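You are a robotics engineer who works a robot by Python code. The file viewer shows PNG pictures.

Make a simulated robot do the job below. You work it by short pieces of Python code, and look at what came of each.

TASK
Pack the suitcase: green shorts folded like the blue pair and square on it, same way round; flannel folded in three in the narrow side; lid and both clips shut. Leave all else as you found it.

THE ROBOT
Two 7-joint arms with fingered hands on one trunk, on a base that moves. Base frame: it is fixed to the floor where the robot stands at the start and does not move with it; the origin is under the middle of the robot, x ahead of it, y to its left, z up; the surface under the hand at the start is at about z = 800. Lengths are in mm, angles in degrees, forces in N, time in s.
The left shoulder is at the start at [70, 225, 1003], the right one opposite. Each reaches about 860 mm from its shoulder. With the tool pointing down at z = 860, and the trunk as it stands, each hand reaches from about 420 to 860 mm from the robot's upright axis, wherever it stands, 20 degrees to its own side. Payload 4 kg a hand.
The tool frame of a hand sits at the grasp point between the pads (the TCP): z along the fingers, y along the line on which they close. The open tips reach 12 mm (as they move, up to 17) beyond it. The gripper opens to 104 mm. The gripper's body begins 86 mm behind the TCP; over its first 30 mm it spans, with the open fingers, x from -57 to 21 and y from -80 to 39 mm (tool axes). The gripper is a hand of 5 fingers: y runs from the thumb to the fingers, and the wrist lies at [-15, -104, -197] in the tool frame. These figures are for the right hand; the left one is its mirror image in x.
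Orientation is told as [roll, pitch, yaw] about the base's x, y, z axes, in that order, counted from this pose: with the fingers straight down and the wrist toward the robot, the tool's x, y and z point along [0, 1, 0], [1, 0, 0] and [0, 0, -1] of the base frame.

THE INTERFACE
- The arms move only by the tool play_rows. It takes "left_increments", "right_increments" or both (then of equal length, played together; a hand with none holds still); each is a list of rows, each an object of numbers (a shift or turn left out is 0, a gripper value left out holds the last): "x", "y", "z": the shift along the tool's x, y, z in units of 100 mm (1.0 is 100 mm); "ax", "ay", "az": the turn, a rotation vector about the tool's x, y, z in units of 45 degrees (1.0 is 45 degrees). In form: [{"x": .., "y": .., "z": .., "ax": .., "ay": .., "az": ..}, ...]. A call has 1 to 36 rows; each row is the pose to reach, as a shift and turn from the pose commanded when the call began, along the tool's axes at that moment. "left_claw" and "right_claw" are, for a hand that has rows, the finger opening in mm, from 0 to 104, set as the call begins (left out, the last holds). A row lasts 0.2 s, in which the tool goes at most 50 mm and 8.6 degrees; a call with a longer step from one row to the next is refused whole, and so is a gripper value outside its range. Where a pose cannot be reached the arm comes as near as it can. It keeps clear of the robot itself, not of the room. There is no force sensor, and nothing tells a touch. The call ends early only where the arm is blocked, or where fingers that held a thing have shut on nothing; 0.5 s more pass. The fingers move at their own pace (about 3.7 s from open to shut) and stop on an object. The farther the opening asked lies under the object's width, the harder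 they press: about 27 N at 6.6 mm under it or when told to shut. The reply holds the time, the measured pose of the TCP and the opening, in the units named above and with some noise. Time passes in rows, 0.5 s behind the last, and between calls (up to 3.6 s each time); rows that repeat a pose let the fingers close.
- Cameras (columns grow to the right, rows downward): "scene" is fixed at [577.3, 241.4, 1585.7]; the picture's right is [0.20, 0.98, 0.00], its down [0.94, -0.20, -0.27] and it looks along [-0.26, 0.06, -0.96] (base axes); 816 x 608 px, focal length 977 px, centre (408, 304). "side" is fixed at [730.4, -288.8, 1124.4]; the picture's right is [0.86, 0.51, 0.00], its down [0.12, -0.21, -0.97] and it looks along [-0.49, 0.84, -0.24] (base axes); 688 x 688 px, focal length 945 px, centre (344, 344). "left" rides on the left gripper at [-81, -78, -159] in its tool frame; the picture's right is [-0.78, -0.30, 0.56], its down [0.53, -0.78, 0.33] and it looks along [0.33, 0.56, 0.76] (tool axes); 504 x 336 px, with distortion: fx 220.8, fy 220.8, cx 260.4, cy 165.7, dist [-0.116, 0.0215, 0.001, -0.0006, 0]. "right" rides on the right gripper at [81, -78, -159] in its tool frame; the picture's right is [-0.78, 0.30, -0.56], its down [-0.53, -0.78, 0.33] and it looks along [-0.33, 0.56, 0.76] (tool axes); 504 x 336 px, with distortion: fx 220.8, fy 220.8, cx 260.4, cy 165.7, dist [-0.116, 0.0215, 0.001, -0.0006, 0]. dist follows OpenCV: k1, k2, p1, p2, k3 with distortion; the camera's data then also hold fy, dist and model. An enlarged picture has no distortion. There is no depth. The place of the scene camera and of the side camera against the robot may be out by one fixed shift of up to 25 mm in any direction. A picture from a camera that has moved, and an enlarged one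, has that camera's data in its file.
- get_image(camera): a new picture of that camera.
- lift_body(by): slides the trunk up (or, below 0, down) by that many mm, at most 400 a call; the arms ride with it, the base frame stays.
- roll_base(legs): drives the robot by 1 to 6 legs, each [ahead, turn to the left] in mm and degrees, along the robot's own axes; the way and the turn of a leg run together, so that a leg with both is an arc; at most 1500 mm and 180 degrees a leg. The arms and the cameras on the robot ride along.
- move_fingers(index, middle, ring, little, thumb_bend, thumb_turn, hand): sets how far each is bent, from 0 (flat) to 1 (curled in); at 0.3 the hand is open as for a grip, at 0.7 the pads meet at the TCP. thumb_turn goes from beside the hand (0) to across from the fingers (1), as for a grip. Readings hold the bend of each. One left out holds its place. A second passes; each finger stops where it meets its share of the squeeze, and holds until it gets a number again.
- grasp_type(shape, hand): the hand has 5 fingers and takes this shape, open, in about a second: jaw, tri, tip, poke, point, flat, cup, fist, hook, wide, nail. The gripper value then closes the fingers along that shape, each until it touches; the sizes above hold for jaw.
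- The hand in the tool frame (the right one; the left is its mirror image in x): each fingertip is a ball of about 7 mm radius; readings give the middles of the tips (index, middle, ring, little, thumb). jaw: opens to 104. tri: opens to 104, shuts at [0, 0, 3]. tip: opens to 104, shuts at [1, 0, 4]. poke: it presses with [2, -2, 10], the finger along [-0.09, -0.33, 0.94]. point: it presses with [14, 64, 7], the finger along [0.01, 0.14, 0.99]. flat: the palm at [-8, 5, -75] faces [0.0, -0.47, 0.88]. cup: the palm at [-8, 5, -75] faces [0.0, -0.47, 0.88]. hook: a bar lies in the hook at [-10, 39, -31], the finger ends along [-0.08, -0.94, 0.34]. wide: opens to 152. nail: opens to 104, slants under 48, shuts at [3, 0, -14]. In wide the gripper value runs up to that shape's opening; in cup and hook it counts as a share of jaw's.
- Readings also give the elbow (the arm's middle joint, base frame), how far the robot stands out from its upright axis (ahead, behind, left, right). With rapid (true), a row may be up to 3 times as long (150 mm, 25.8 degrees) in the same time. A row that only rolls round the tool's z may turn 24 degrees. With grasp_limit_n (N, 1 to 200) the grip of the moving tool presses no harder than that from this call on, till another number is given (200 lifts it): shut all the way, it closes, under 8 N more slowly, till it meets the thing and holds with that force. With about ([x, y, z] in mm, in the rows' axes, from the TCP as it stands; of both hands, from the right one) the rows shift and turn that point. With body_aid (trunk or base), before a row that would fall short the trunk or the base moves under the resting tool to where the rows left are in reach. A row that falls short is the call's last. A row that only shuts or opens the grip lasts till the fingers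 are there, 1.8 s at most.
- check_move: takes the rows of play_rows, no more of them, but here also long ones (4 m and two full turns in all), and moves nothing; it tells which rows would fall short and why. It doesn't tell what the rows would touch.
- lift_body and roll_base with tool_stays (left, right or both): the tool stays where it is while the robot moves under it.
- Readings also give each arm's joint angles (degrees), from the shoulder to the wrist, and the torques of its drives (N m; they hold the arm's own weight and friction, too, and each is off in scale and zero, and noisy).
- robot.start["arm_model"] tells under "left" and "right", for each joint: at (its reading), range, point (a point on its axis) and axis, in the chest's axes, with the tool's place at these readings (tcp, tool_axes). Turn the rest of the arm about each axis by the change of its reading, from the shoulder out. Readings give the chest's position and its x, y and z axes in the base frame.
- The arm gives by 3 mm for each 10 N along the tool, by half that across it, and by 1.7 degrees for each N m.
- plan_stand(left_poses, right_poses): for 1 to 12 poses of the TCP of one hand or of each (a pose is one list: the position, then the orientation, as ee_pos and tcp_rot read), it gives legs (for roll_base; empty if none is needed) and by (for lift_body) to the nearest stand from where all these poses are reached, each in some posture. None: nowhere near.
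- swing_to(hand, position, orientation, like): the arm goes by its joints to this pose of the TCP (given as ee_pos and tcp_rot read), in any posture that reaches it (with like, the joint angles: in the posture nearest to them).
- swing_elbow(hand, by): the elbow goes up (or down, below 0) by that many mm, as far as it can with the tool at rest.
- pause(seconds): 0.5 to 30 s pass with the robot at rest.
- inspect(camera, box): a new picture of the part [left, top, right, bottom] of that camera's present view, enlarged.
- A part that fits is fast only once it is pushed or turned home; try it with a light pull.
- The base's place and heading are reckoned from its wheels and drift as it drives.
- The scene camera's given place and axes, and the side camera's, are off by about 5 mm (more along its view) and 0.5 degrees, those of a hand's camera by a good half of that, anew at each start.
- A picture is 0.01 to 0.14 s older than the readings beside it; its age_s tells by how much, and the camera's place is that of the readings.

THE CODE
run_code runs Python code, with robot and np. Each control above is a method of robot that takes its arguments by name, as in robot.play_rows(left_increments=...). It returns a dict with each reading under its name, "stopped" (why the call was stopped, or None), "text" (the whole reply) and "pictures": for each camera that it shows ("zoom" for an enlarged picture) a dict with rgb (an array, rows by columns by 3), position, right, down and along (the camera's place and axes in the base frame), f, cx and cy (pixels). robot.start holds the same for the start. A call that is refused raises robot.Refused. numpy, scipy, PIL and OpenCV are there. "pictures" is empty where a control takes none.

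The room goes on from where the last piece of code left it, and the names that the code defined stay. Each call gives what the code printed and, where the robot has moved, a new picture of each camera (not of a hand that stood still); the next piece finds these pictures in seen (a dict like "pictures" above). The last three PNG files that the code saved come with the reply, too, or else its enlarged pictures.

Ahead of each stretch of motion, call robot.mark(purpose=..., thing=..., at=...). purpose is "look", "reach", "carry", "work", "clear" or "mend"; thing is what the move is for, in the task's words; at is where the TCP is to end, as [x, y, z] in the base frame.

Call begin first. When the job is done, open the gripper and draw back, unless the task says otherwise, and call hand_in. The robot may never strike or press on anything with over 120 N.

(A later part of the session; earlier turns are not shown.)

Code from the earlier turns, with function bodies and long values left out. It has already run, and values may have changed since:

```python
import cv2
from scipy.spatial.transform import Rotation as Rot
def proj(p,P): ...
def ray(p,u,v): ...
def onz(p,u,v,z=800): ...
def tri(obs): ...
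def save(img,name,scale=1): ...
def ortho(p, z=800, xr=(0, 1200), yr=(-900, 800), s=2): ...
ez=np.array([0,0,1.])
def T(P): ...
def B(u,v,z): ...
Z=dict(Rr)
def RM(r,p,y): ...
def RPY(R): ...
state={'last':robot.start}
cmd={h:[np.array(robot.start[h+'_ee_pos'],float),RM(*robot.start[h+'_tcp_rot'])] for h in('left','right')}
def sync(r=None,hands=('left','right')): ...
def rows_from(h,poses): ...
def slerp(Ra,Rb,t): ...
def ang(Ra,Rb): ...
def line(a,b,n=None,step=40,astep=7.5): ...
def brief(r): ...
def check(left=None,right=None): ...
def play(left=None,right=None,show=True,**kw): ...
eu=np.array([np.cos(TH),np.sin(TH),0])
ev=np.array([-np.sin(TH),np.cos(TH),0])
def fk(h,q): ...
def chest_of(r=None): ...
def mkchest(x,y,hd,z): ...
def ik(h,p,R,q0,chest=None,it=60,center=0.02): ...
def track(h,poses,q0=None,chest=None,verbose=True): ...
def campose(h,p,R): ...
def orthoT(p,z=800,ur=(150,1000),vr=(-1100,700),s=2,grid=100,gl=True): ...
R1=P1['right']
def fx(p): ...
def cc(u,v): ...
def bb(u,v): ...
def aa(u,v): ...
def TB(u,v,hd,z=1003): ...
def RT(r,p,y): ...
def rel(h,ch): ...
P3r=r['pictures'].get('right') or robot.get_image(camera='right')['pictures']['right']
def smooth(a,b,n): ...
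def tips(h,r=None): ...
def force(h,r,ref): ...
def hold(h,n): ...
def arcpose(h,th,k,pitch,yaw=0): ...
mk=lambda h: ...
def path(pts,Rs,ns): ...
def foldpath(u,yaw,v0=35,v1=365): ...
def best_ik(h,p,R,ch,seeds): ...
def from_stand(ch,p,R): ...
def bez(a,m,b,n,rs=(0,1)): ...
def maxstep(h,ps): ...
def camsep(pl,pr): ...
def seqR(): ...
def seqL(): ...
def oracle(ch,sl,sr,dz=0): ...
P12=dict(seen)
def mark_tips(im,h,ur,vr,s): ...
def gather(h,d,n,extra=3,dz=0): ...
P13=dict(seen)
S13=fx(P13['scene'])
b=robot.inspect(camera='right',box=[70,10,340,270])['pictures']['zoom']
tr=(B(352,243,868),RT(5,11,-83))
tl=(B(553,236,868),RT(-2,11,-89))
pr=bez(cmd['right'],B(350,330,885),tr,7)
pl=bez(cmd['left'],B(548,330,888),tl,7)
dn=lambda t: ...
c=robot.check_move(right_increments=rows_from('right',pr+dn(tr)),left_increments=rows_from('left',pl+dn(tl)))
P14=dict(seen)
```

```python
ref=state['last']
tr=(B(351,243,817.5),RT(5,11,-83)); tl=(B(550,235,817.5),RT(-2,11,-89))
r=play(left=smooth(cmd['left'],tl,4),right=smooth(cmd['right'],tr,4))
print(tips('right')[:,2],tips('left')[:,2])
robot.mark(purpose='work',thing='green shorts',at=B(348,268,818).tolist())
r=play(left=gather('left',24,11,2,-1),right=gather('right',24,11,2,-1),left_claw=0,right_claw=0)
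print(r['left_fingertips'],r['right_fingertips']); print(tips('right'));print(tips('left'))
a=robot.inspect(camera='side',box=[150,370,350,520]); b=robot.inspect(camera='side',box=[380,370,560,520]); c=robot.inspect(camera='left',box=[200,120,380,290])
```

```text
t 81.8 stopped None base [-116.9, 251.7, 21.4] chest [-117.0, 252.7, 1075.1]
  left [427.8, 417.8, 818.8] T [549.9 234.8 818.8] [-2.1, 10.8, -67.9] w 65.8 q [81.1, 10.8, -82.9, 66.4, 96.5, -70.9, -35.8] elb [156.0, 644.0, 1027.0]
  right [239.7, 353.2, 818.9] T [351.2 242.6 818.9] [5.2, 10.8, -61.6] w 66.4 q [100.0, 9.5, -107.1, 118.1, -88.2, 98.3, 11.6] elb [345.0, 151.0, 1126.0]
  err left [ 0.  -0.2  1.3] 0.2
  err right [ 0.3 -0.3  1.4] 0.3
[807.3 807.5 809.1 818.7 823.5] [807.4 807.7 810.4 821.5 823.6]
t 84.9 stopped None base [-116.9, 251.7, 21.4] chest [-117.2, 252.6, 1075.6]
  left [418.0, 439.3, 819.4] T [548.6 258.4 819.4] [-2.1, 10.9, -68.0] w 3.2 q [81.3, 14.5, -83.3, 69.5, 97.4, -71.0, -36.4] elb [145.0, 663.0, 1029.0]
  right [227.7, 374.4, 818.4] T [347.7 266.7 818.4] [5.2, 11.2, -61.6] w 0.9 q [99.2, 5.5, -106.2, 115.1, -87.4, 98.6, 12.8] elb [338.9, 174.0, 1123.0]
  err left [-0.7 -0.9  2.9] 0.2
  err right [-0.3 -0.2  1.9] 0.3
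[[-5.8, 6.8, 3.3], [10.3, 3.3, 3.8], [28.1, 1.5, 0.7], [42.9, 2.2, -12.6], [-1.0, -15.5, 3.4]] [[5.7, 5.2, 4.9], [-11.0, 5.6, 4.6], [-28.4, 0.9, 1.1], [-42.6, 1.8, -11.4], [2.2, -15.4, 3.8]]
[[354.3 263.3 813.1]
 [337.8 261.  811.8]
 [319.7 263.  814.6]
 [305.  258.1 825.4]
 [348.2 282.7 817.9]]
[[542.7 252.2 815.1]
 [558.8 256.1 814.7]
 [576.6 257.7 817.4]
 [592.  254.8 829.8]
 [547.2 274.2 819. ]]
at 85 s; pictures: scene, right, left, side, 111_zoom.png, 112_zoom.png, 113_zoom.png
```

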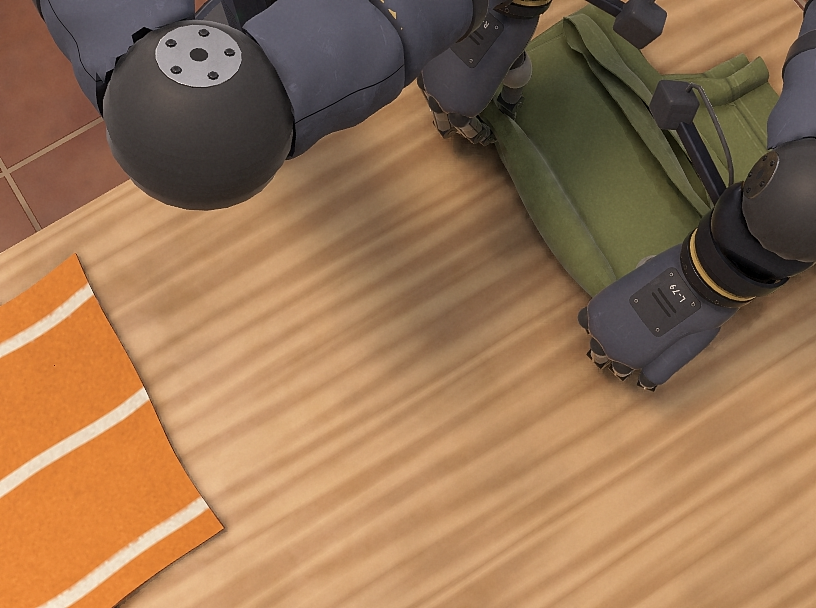

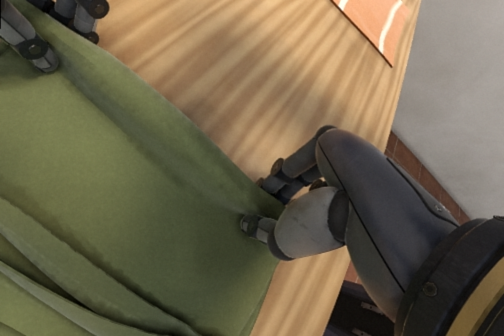

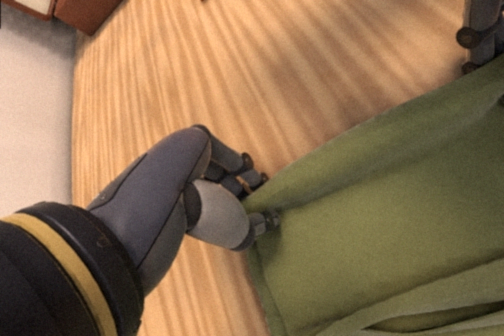

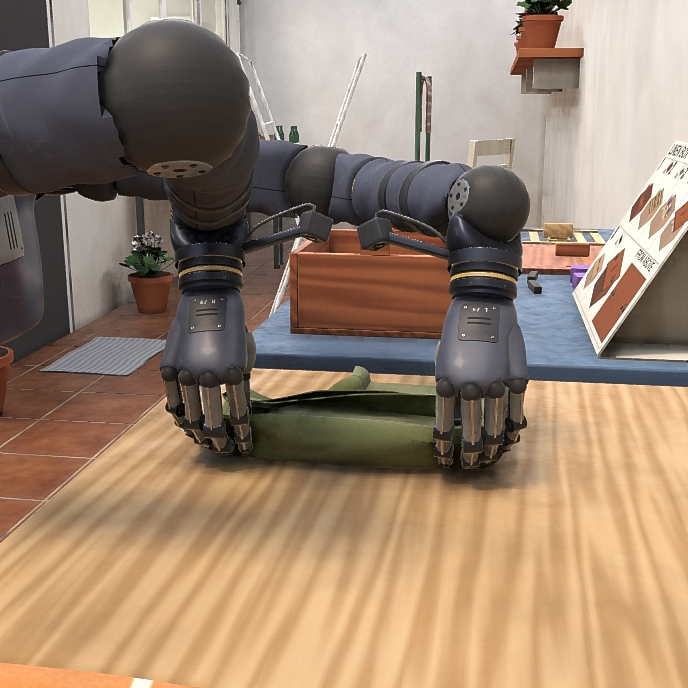

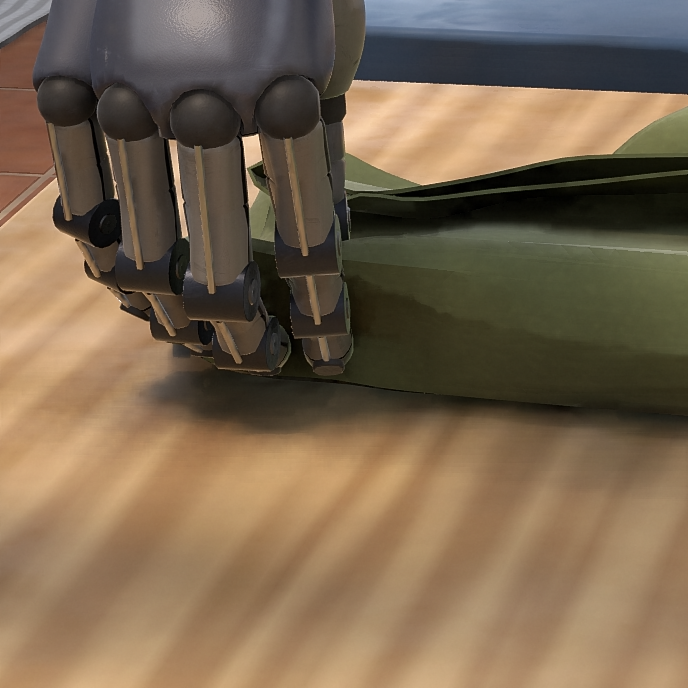

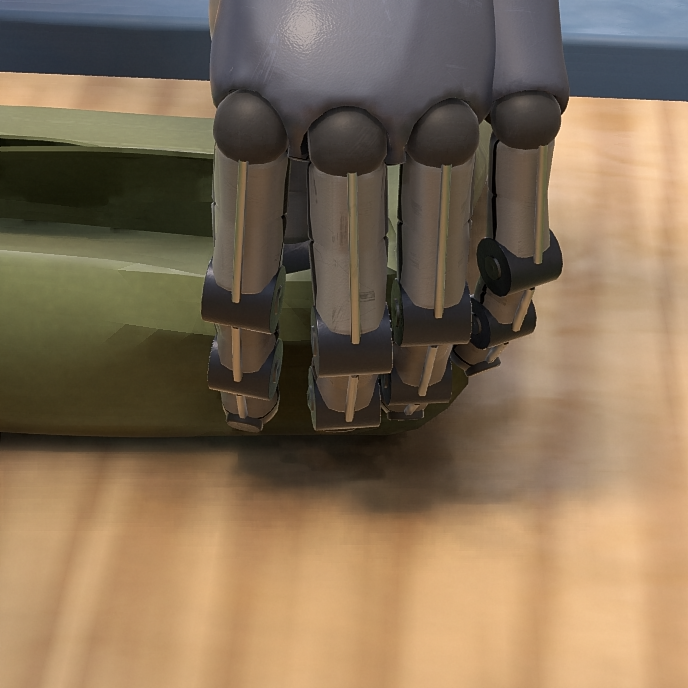

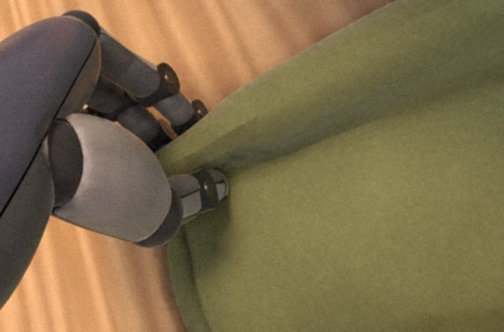

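```python
robot.mark(purpose='carry',thing='green shorts',at=B(348,267,1068).tolist())
r=robot.lift_body(by=250); sync(r); brief(r)
```

```text
t 88.6 stopped None base [-116.9, 251.7, 21.4] chest [-115.6, 253.4, 1325.0]
  left [418.9, 440.9, 1065.1] T [ 550.   259.6 1065.1] [-2.3, 10.9, -68.0] w 0.0 q [81.4, 14.7, -84.1, 69.4, 97.9, -70.4, -36.7] elb [145.0, 663.0, 1279.0]
  right [228.8, 375.1, 1065.9] T [ 349.   267.  1065.9] [5.0, 11.1, -61.6] w 0.0 q [99.3, 5.3, -106.5, 114.9, -87.3, 98.3, 12.7] elb [339.0, 175.0, 1373.0]
at 89 s; pictures: scene, right, left, side
```

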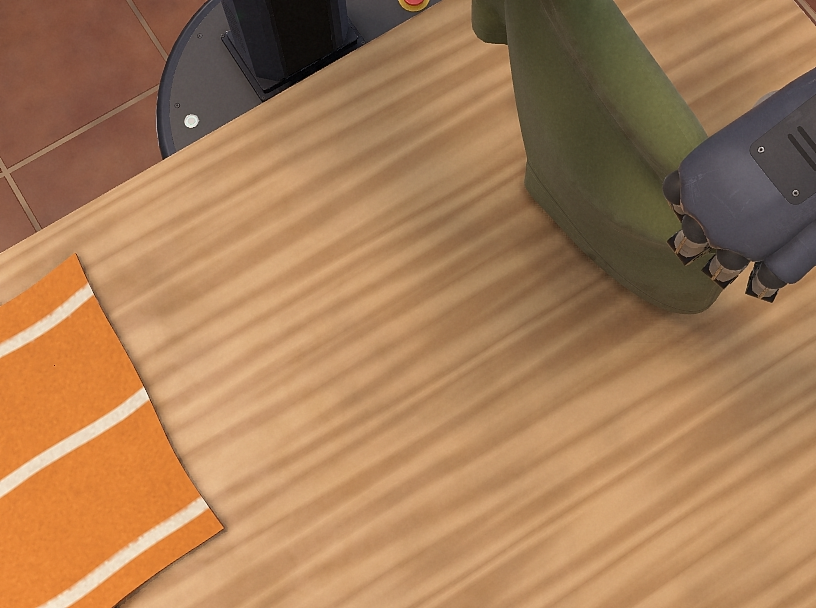

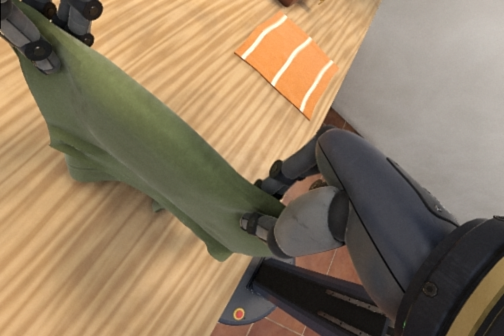

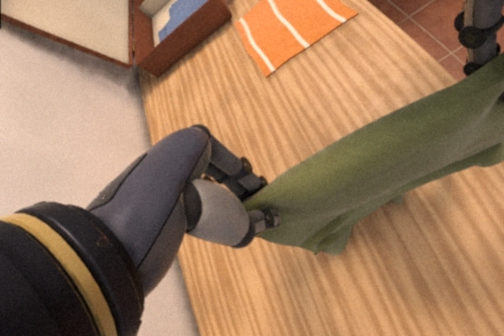

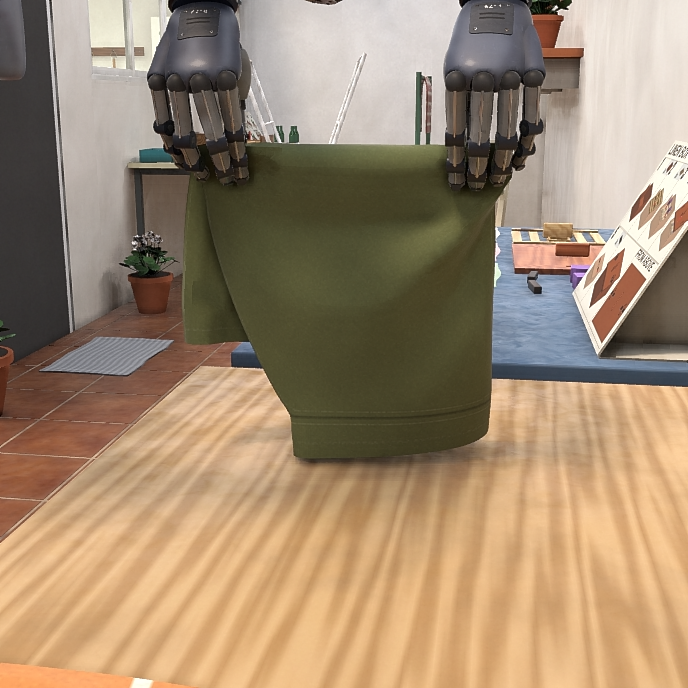

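```python
P15=dict(seen)
def Rz(a): return Rot.from_euler('z',a,degrees=True).as_matrix()
cL,cR=cmd['left'][0].copy(),cmd['right'][0].copy(); cen=(cL+cR)/2; half=(cL-cR)/2; half[2]=0
def pair(center,rot,pitch,hf=None):
    d=Rz(rot)@(half if hf is None else hf)
    return (center+d,RT(-2.3,pitch,-89+rot)),(center-d,RT(5,pitch,-83+rot))
n=18; pl=[];pr=[]; cen1=B(500,278,1208)
for i in range(1,n+1):
    t=i/n; s=3*t*t-2*t**3; s=0.75*s+0.25*t
    c=cen+(cen1-cen)*s; c[2]=cen[2]+(cen1[2]-cen[2])*(1-(1-t)**2)
    a,b=pair(c,99*s,11-19*s); pl.append(a); pr.append(b)
print(maxstep('left',pl),maxstep('right',pr),camsep(pl,pr))
c=robot.check_move(right_increments=rows_from('right',pr),left_increments=rows_from('left',pl)); print(c['text'][:400])
if 'short' not in c['text']:
    robot.mark(purpose='carry',thing='green shorts',at=B(580,-690,865).tolist())
    r=play(left=pl,right=pr)
```

```text
(np.float64(16.3), np.float64(7.7)) (np.float64(17.6), np.float64(7.7)) 67.0
every row is in reach
left fingertips at the last pose, as now bent (base frame): [[326.0, 526.0, 1206.0], [315.0, 539.0, 1205.0], [304.0, 552.0, 1208.0], [295.0, 566.0, 1221.0], [307.0, 519.0, 1204.0]]
right fingertips at the last pose, as now bent (base frame): [[412.0, 360.0, 1206.0], [420.0, 350.0, 1204.0], [430.0, 330.0, 1206.0], [439.0, 317.0, 1218.0], [400.0, 346.0, 1205.0]]
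t 95.8 stopped None base [-116.9, 251.7, 21.4] chest [-115.9, 253.1, 1325.2]
  left [317.2, 528.0, 1208.9] T [ 486.7  377.6 1208.9] [-2.3, -8.4, 31.5] w 0.0 q [98.4, 37.2, -86.3, 125.3, 55.1, -97.0, 95.4] elb [56.0, 757.0, 1367.0]
  right [411.2, 351.2, 1208.5] T [ 510.4  178.7 1208.5] [4.9, -8.2, 36.9] w 0.0 q [113.8, 46.3, -105.8, 120.9, -115.4, 57.7, -108.7] elb [319.0, -62.0, 1418.0]
  err left [-1.1 -0.7  0.9] 0.5
  err right [-1.8 -0.1  0.5] 0.4
at 96 s; pictures: scene, right, left, side
```

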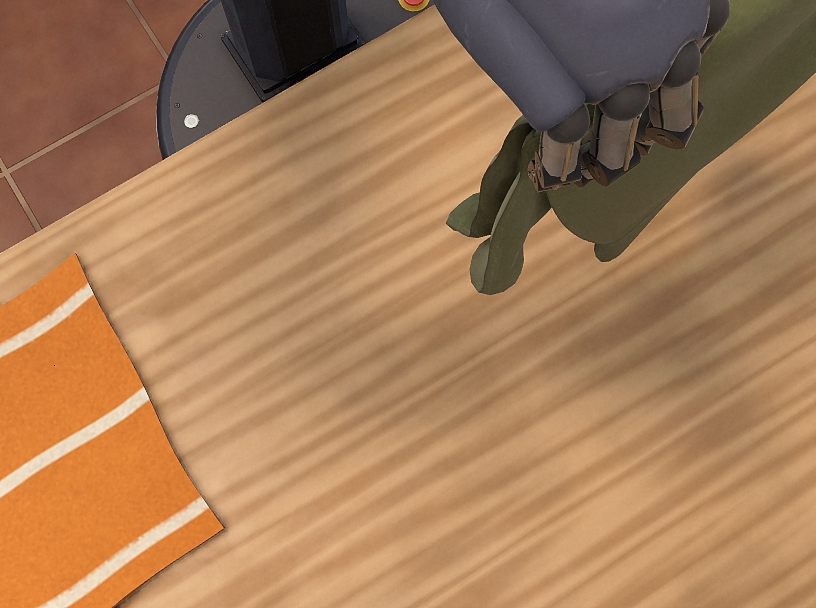

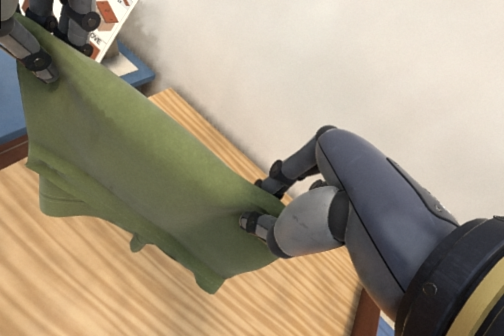

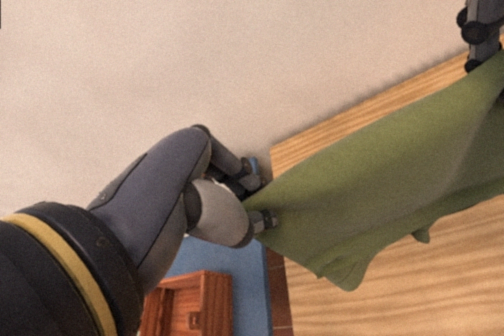

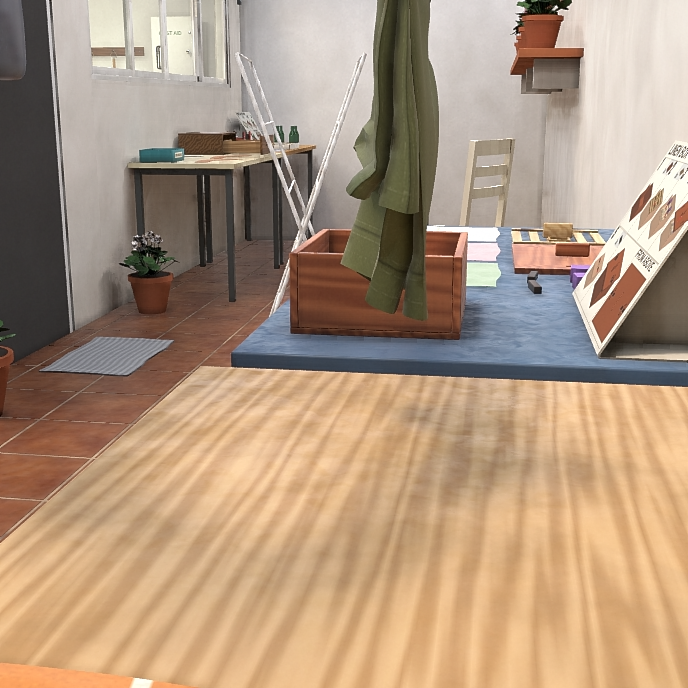

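```python
r=robot.roll_base(legs=[[0,-89.7],[620,0],[135,77.5]]); sync(r); brief(r); print(T(r['chest position'])); print(r['text'][:200])
```

```text
t 107.4 stopped None base [215.4, -392.6, 8.9] chest [214.6, -393.4, 1325.2]
  left [696.4, -216.5, 1209.7] T [ 571.  -453.7 1209.7] [-2.2, -8.4, 19.2] w 0.0 q [98.4, 37.2, -86.1, 125.2, 55.2, -97.0, 95.2] elb [490.0, 63.0, 1367.0]
  right [750.8, -409.6, 1208.5] T [ 551.9 -653.4 1208.5] [4.8, -8.1, 24.6] w 0.0 q [113.7, 46.2, -105.7, 120.8, -115.4, 57.9, -108.8] elb [573.0, -793.0, 1418.0]
[  57.8 -444.4 1325.2]
time_s: 107.4
left_ee_pos: [696.4, -216.5, 1209.7]
left_tcp_rot: [-2.2, -8.4, 19.2]
left_grip_width: 0.0
left_shape: jaw
left_bend: [0.67, 0.7, 0.71, 0.72, 0.67, 1.0]
left_fingertips: [[-5.8, 6.5, 4.5
at 108 s; pictures: scene, right, left, side
```

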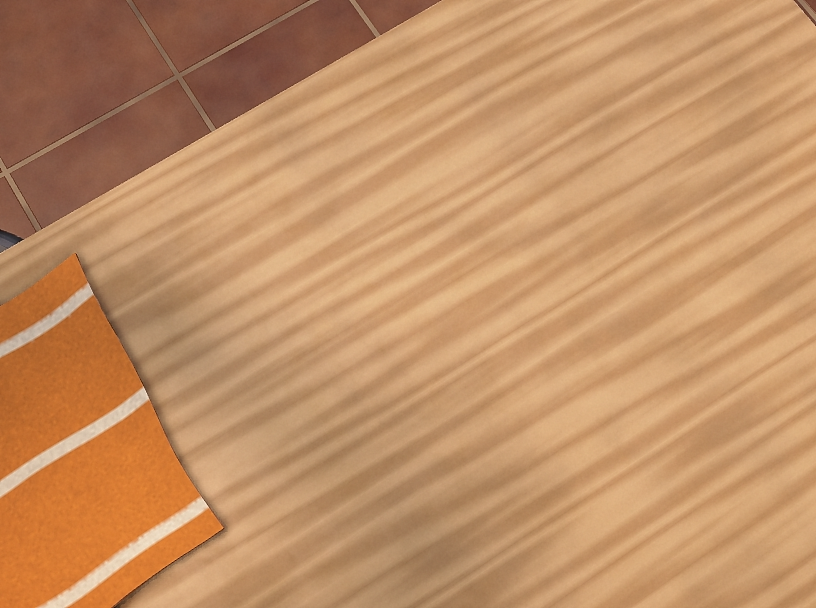

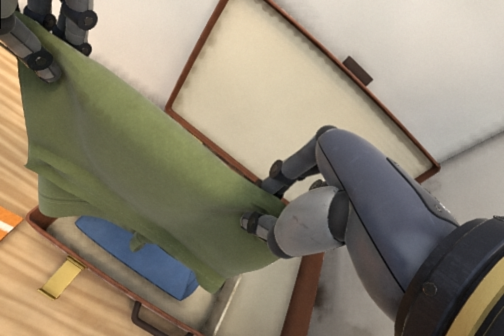

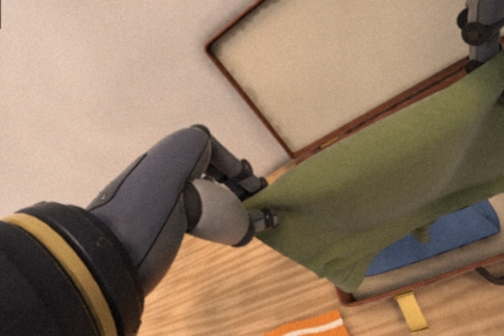

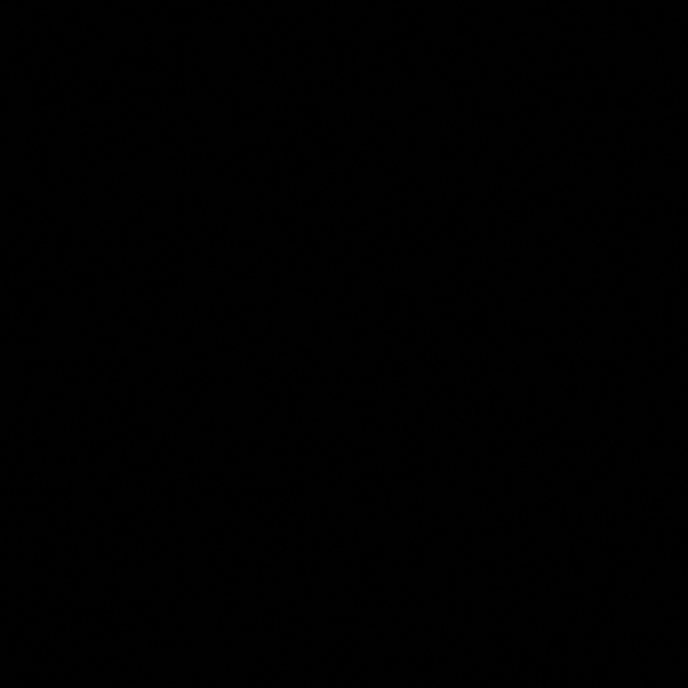

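```python
P16=dict(seen); R6,L6=P16['right'],P16['left']
save(orthoT(R6,820,(380,780),(-900,-250),0.65,50),'a.png'); save(orthoT(L6,820,(380,780),(-900,-250),0.65,50),'b.png')
zl=robot.inspect(camera='right',box=[150,0,460,210])['pictures']['zoom']; save(zl['rgb'],'c.png',2)
for n,o in dict(lidBL=[(R6,167,109),(L6,294,158)],blueFL=[(R6,74,223),(L6,364,274)],blueFR=[(R6,181,300),(L6,499,231)],clipL=[(R6,39,289),(L6,407,332)]).items():
    X,res=tri(o); print(n,T(X),res)
```

```text
lidBL [ 877.2 -437.3  893.9] [1. 1.]
blueFL [ 546.5 -448.1  831. ] [5.8 5.8]
blueFR [ 519.6 -736.4  727.3] [2.5 2.5]
clipL [ 423.7 -462.5  760. ] [4.6 4.6]
at 109 s; pictures: a.png, b.png, c.png
```

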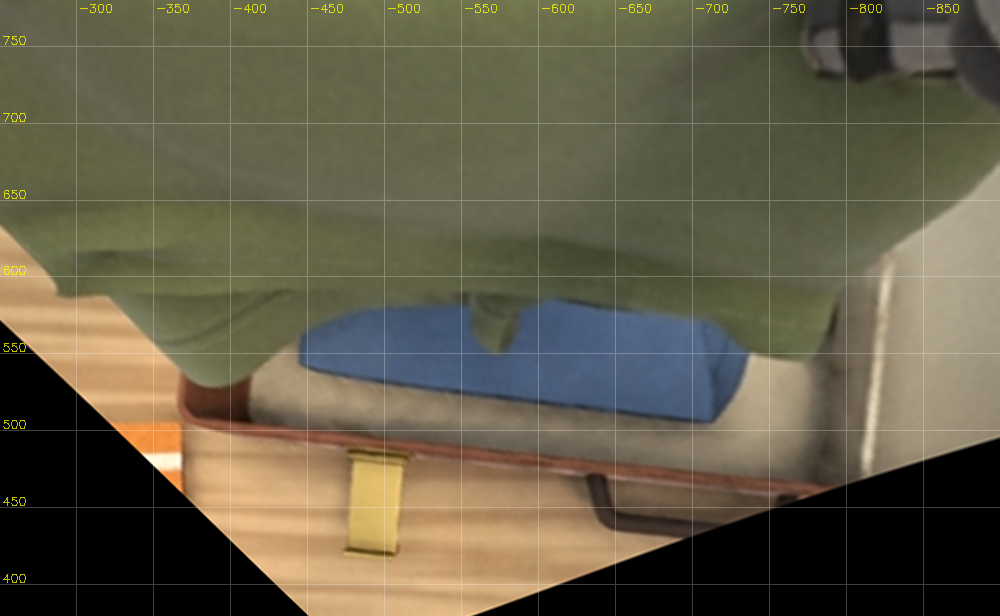

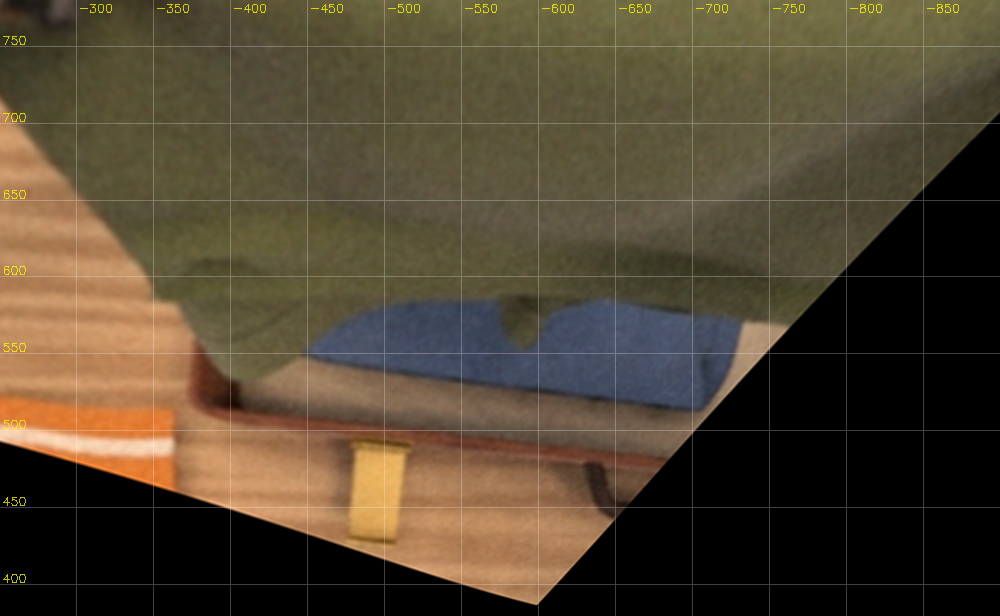

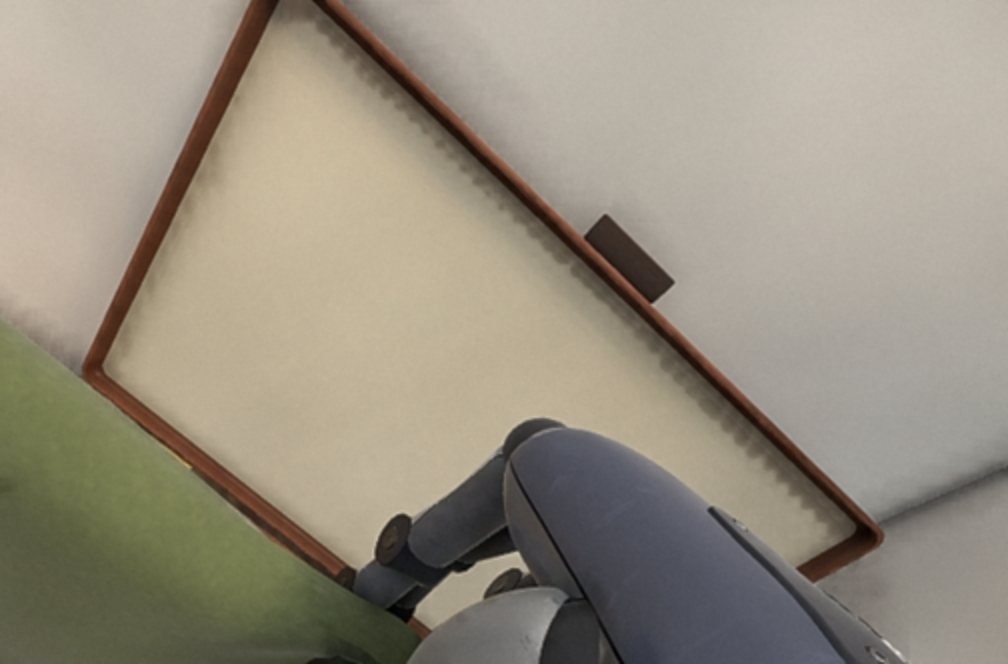

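```python
ca=np.radians(-6.3); O=B(545,-442,0); ea=np.cos(ca)*eu+np.sin(ca)*ev; eb=-np.sin(ca)*eu+np.cos(ca)*ev
def Cc(P): P=np.asarray(P,float)-O; return np.stack([P@ea,P@eb,P[...,2]],-1)
def CB(a,b,z): return O+a*ea+b*eb+z*ez
def RC(r,p,y): return RT(r,p,y-6.3)
for n,o in dict(waistL=[(R6,47,215),(L6,353,290)],waistR=[(R6,136,251),(L6,424,242)],hemL=[(R6,28,167),(L6,320,277)]).items():
    X,res=tri(o); print(n,Cc(X),res)
print('hands',Cc(cmd['left'][0]),Cc(cmd['right'][0]))
def shifted(p,d): q=dict(p); q['position']=p['position']+d; return q
dd=-7*eu-4*ev
def zz(u,v): return (zl,(u+.5)/2-.5,(v+.5)/2-.5)
for n,o in dict(lidTR=[(shifted(Z,dd),499,180),zz(883,536)],tabL=[(shifted(Z,dd),473,67),zz(607,214)],tabR=[(shifted(Z,dd),483,94),zz(675,282)],tabbaseL=[(shifted(Z,dd),460,74),zz(585,238)],lidBL=[(shifted(Z,dd),171,166),zz(83,372)]).items():
    X,res=tri(o); print(n,Cc(X),res)
a=robot.inspect(camera='right',box=[0,120,260,310])['pictures']['zoom']; save(a['rgb'],'a.png',2)
b=robot.inspect(camera='left',box=[250,130,504,320])['pictures']['zoom']; save(b['rgb'],'b.png',2)
```

```text
waistL [-26.6   9.2 915. ] [3.5 3.5]
waistR [  19.6 -137.9  855. ] [2.4 2.4]
hemL [ -16.5   10.2 1065.2] [4. 4.]
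hands [  27.1   -8.8 1209.7] [  30.  -209.4 1208.5]
lidTR [ 395.1 -553.1 1251.2] [3.1 3.1]
tabL [ 412.3 -224.2 1269.2] [1.6 1.6]
tabR [ 410.2 -292.6 1269.5] [1.7 1.7]
tabbaseL [ 410.  -223.4 1253. ] [4.7 4.7]
lidBL [321.4  42.1 904.1] [4.1 4.1]
at 109 s; pictures: a.png, b.png
```

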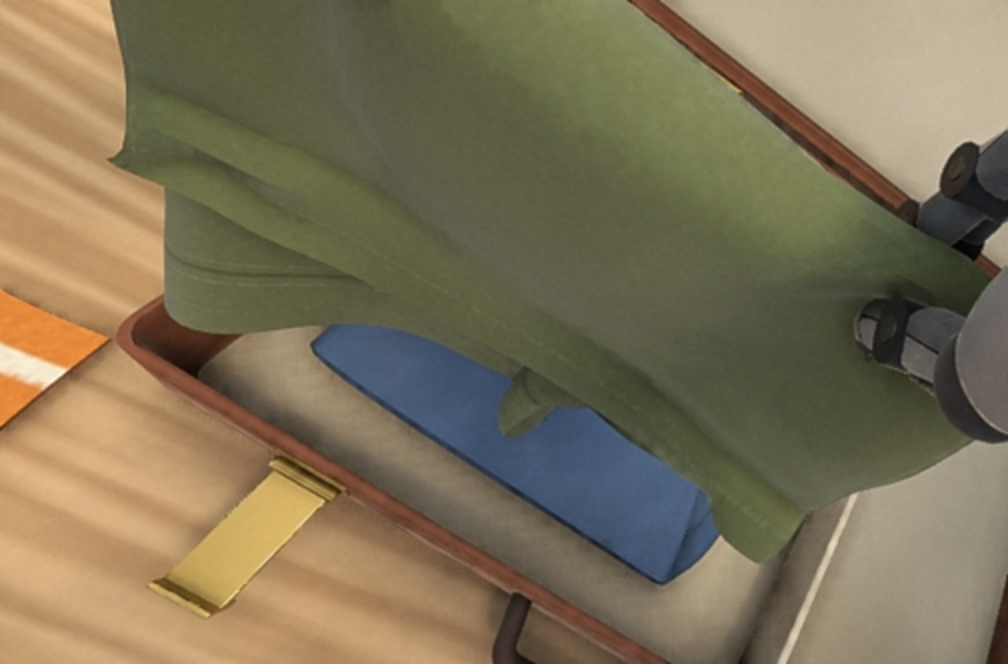

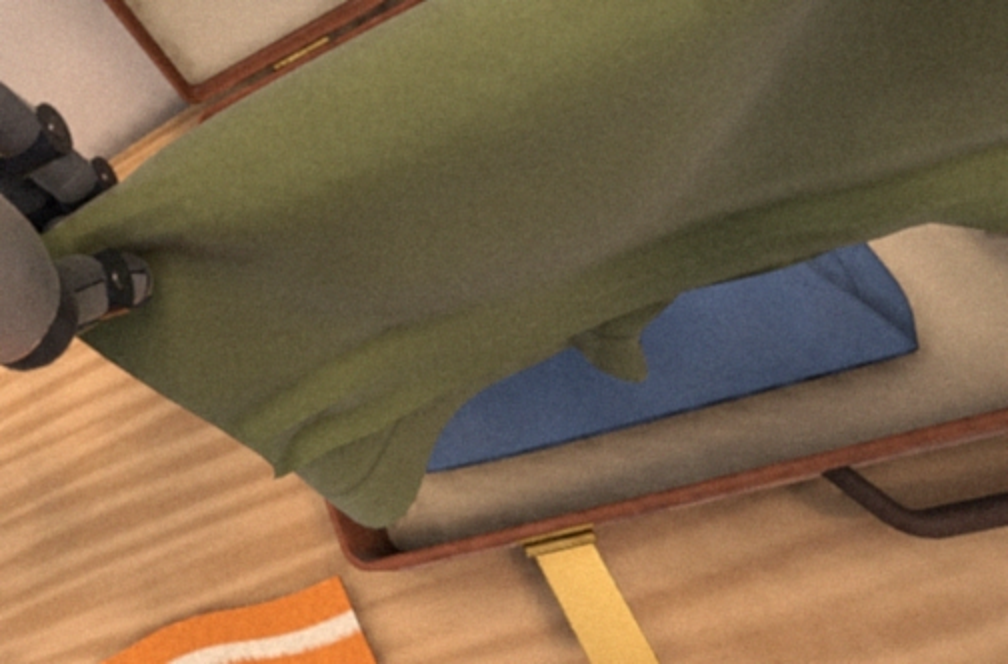

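```python
bL,bR=-40,-241.5
def two(a,z,pitch,db=0): return (CB(a,bL+db,z),RC(-2.3,pitch,2)),(CB(a,bR+db,z),RC(5,pitch,9))
print(RPY(cmd['left'][1])-[0,0,21.2-6.3],RPY(cmd['right'][1])-[0,0,21.2-6.3])
tl,tr=two(288,1088,-15)
def ebez(a,m,b,n):
    out=[]
    for i in range(1,n+1):
        t=i/n; t=0.35*t+0.65*(3*t*t-2*t**3); p=(1-t)**2*np.asarray(a[0])+2*t*(1-t)*np.asarray(m)+t*t*np.asarray(b[0]); out.append((p,slerp(a[1],b[1],t)))
    return out
pl=ebez(cmd['left'],CB(285,bL,1215),tl,18); pr=ebez(cmd['right'],CB(285,bR,1215),tr,18)
print(camsep(pl,pr),maxstep('left',pl))
e1,e2=two(26,843,-5)
c=robot.check_move(right_increments=rows_from('right',pr+[e2]),left_increments=rows_from('left',pl+[e1])); print(c['text'][:300])
if 'short' not in c['text']:
    robot.mark(purpose='carry',thing='green shorts',at=e2[0].tolist())
    r=play(left=pl,right=pr)
```

```text
[-2.2 -8.4  4.3] [ 4.8 -8.1  9.7]
70.3 (np.float64(25.7), np.float64(0.5))
every row is in reach
left fingertips at the last pose, as now bent (base frame): [[711.0, -251.0, 839.0], [704.0, -236.0, 837.0], [696.0, -220.0, 841.0], [692.0, -205.0, 854.0], [691.0, -252.0, 838.0]]
right fingertips at the last pose, as now bent (base frame): [[759.0, -432.0, 839.0], [763.0, -44
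t 112.9 stopped None base [215.4, -392.6, 8.9] chest [215.1, -392.5, 1322.4]
  left [957.0, -179.6, 1087.1] T [ 827.3 -513.5 1087.1] [-2.3, -15.1, 16.9] w 0.0 q [84.2, 18.4, -93.3, 65.0, 38.3, -56.8, 73.9] elb [550.0, -27.0, 1289.0]
  right [1008.8, -373.3, 1087.2] T [ 805.5 -712.8 1087.2] [5.0, -15.2, 24.0] w 0.0 q [89.3, 20.6, -104.8, 54.9, -104.7, 27.6, -145.3] elb [645.0, -653.0, 1314.0]
  err left [ 0.4  0.  -0.9] 0.1
  err right [ 0.4  1.  -0.8] 0.2
at 113 s; pictures: scene, right, left, side
```

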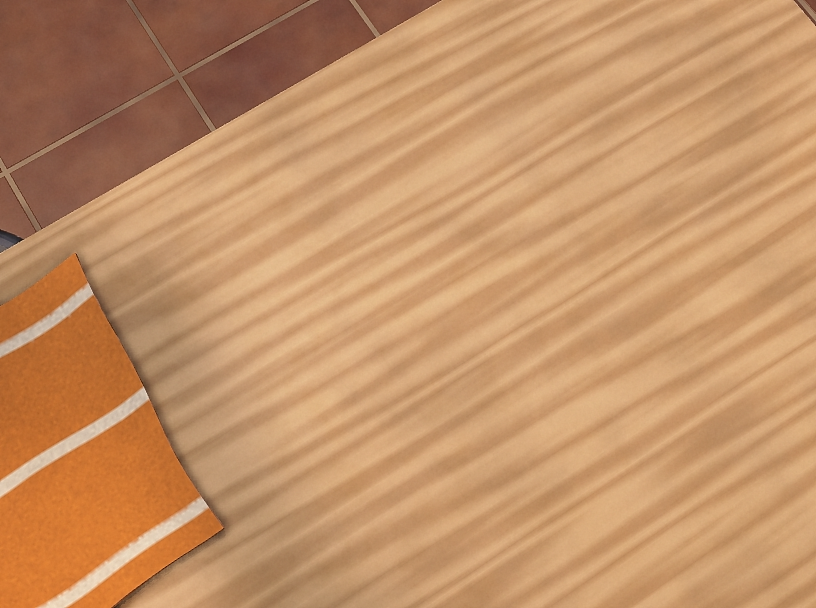

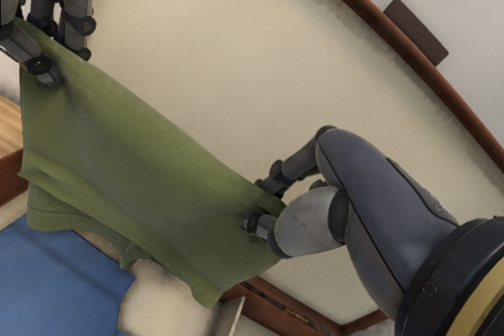

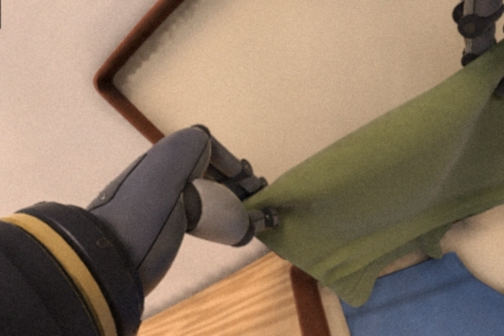

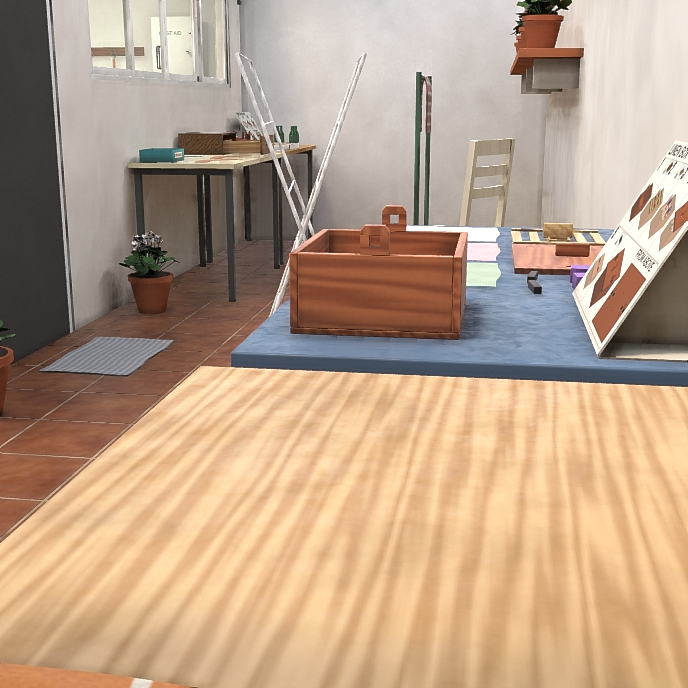

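```python
P17=dict(seen)
def orthoC(p,z,ar=(-120,380),br=(-600,100),s=0.7,grid=50):
    As=np.arange(ar[1],ar[0],-s); Bs=np.arange(br[1],br[0],-s)
    A_,B_=np.meshgrid(As,Bs,indexing='ij'); P=O+A_[...,None]*ea+B_[...,None]*eb+z*ez
    uv=proj(p,P).astype(np.float32)
    im=cv2.remap(np.ascontiguousarray(p['rgb']),uv[...,0],uv[...,1],cv2.INTER_CUBIC); ov=im.copy()
    for x in range(int(np.ceil(ar[0]/grid)*grid),ar[1],grid):
        r=int((ar[1]-x)/s); cv2.line(ov,(0,r),(im.shape[1],r),(255,255,255),1); cv2.putText(im,str(x),(2,r-2),0,0.4,(255,255,0),1)
    for y in range(int(np.ceil(br[0]/grid)*grid),br[1],grid):
        c=int((br[1]-y)/s); cv2.line(ov,(c,0),(c,im.shape[0]),(255,255,255),1); cv2.putText(im,str(y),(c+2,12),0,0.4,(255,255,0),1)
    return cv2.addWeighted(im,0.78,ov,0.22,0)
save(orthoC(P17['right'],818,(120,400),(-400,100),0.5),'a.png'); save(orthoC(P17['left'],818,(120,400),(-400,100),0.5),'b.png')
a=robot.inspect(camera='right',box=[0,140,250,336])['pictures']['zoom']; save(a['rgb'],'c.png',2)
```

```text
at 114 s; pictures: a.png, b.png, c.png
```

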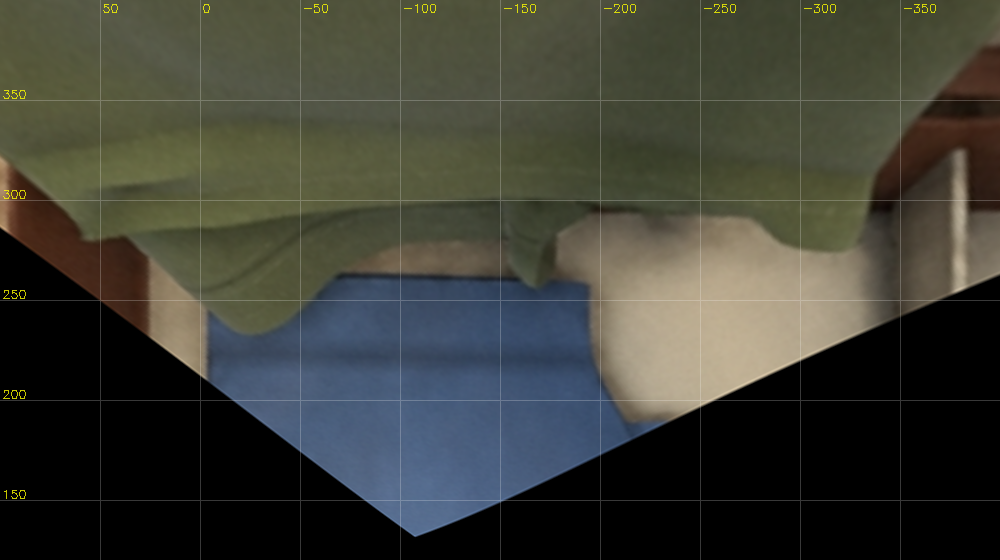

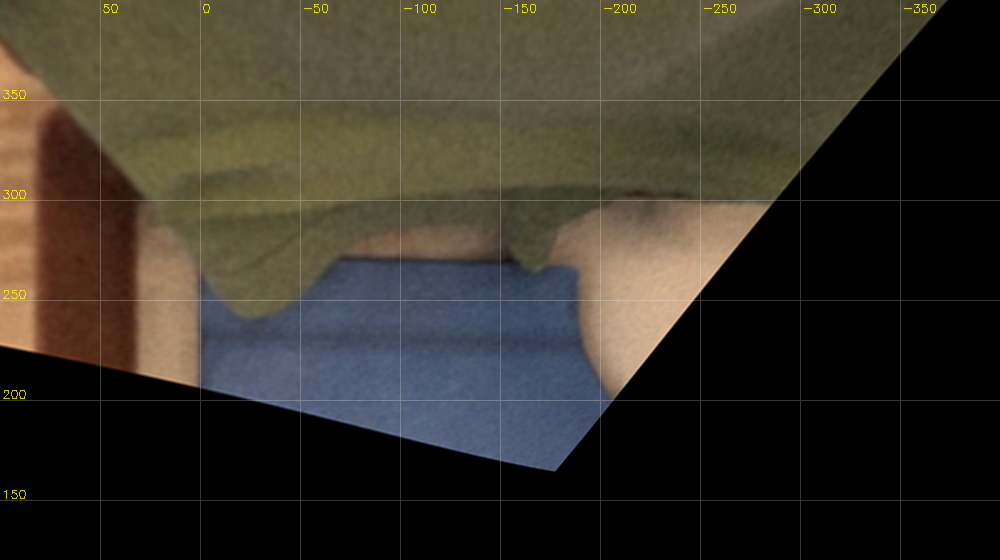

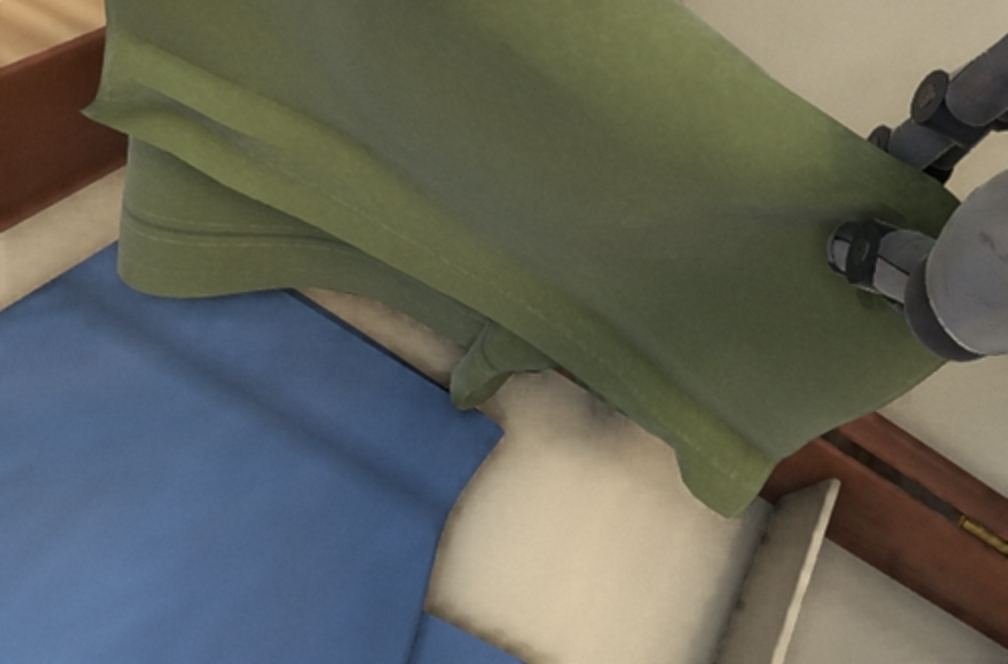

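```python
def twopath(pts):
    pl=[];pr=[]; a0=(tuple(cmd['left']),tuple(cmd['right']))
    for a,z,p,n,*db in pts:
        t=two(a,z,p,*db); pl+=line(a0[0],t[0],n=n); pr+=line(a0[1],t[1],n=n); a0=t
    return pl,pr
pl,pr=twopath([(282,1072,-15,2),(250,1056,-15,3),(200,995,-14,5)])
r=play(left=pl,right=pr)
P18={k:robot.get_image(camera=k)['pictures'][k] for k in('left','right')}
save(orthoC(P18['right'],822,(60,400),(-400,100),0.5),'a.png')
a=robot.inspect(camera='right',box=[0,90,280,336])['pictures']['zoom']; save(a['rgb'],'b.png',2)
a=robot.inspect(camera='left',box=[224,90,504,336])['pictures']['zoom']; save(a['rgb'],'c.png',2)
```

```text
t 117.4 stopped None base [215.4, -392.6, 8.9] chest [214.8, -392.7, 1325.4]
  left [871.7, -202.2, 994.5] T [ 739.6 -503.7  994.5] [-2.2, -14.0, 16.8] w 0.0 q [75.0, 24.3, -97.3, 83.3, 24.1, -63.2, 90.4] elb [526.0, 2.0, 1243.0]
  right [924.1, -396.4, 995.4] T [ 718.2 -703.8  995.4] [5.1, -13.9, 23.9] w 0.0 q [80.4, 31.6, -104.7, 77.4, -140.5, 29.5, -113.2] elb [624.0, -716.0, 1272.0]
  err left [ 0.2  0.  -0.5] 0.1
  err right [0.8 0.6 0.4] 0.1
at 118 s; pictures: scene, right, left, side, a.png, b.png, c.png
```

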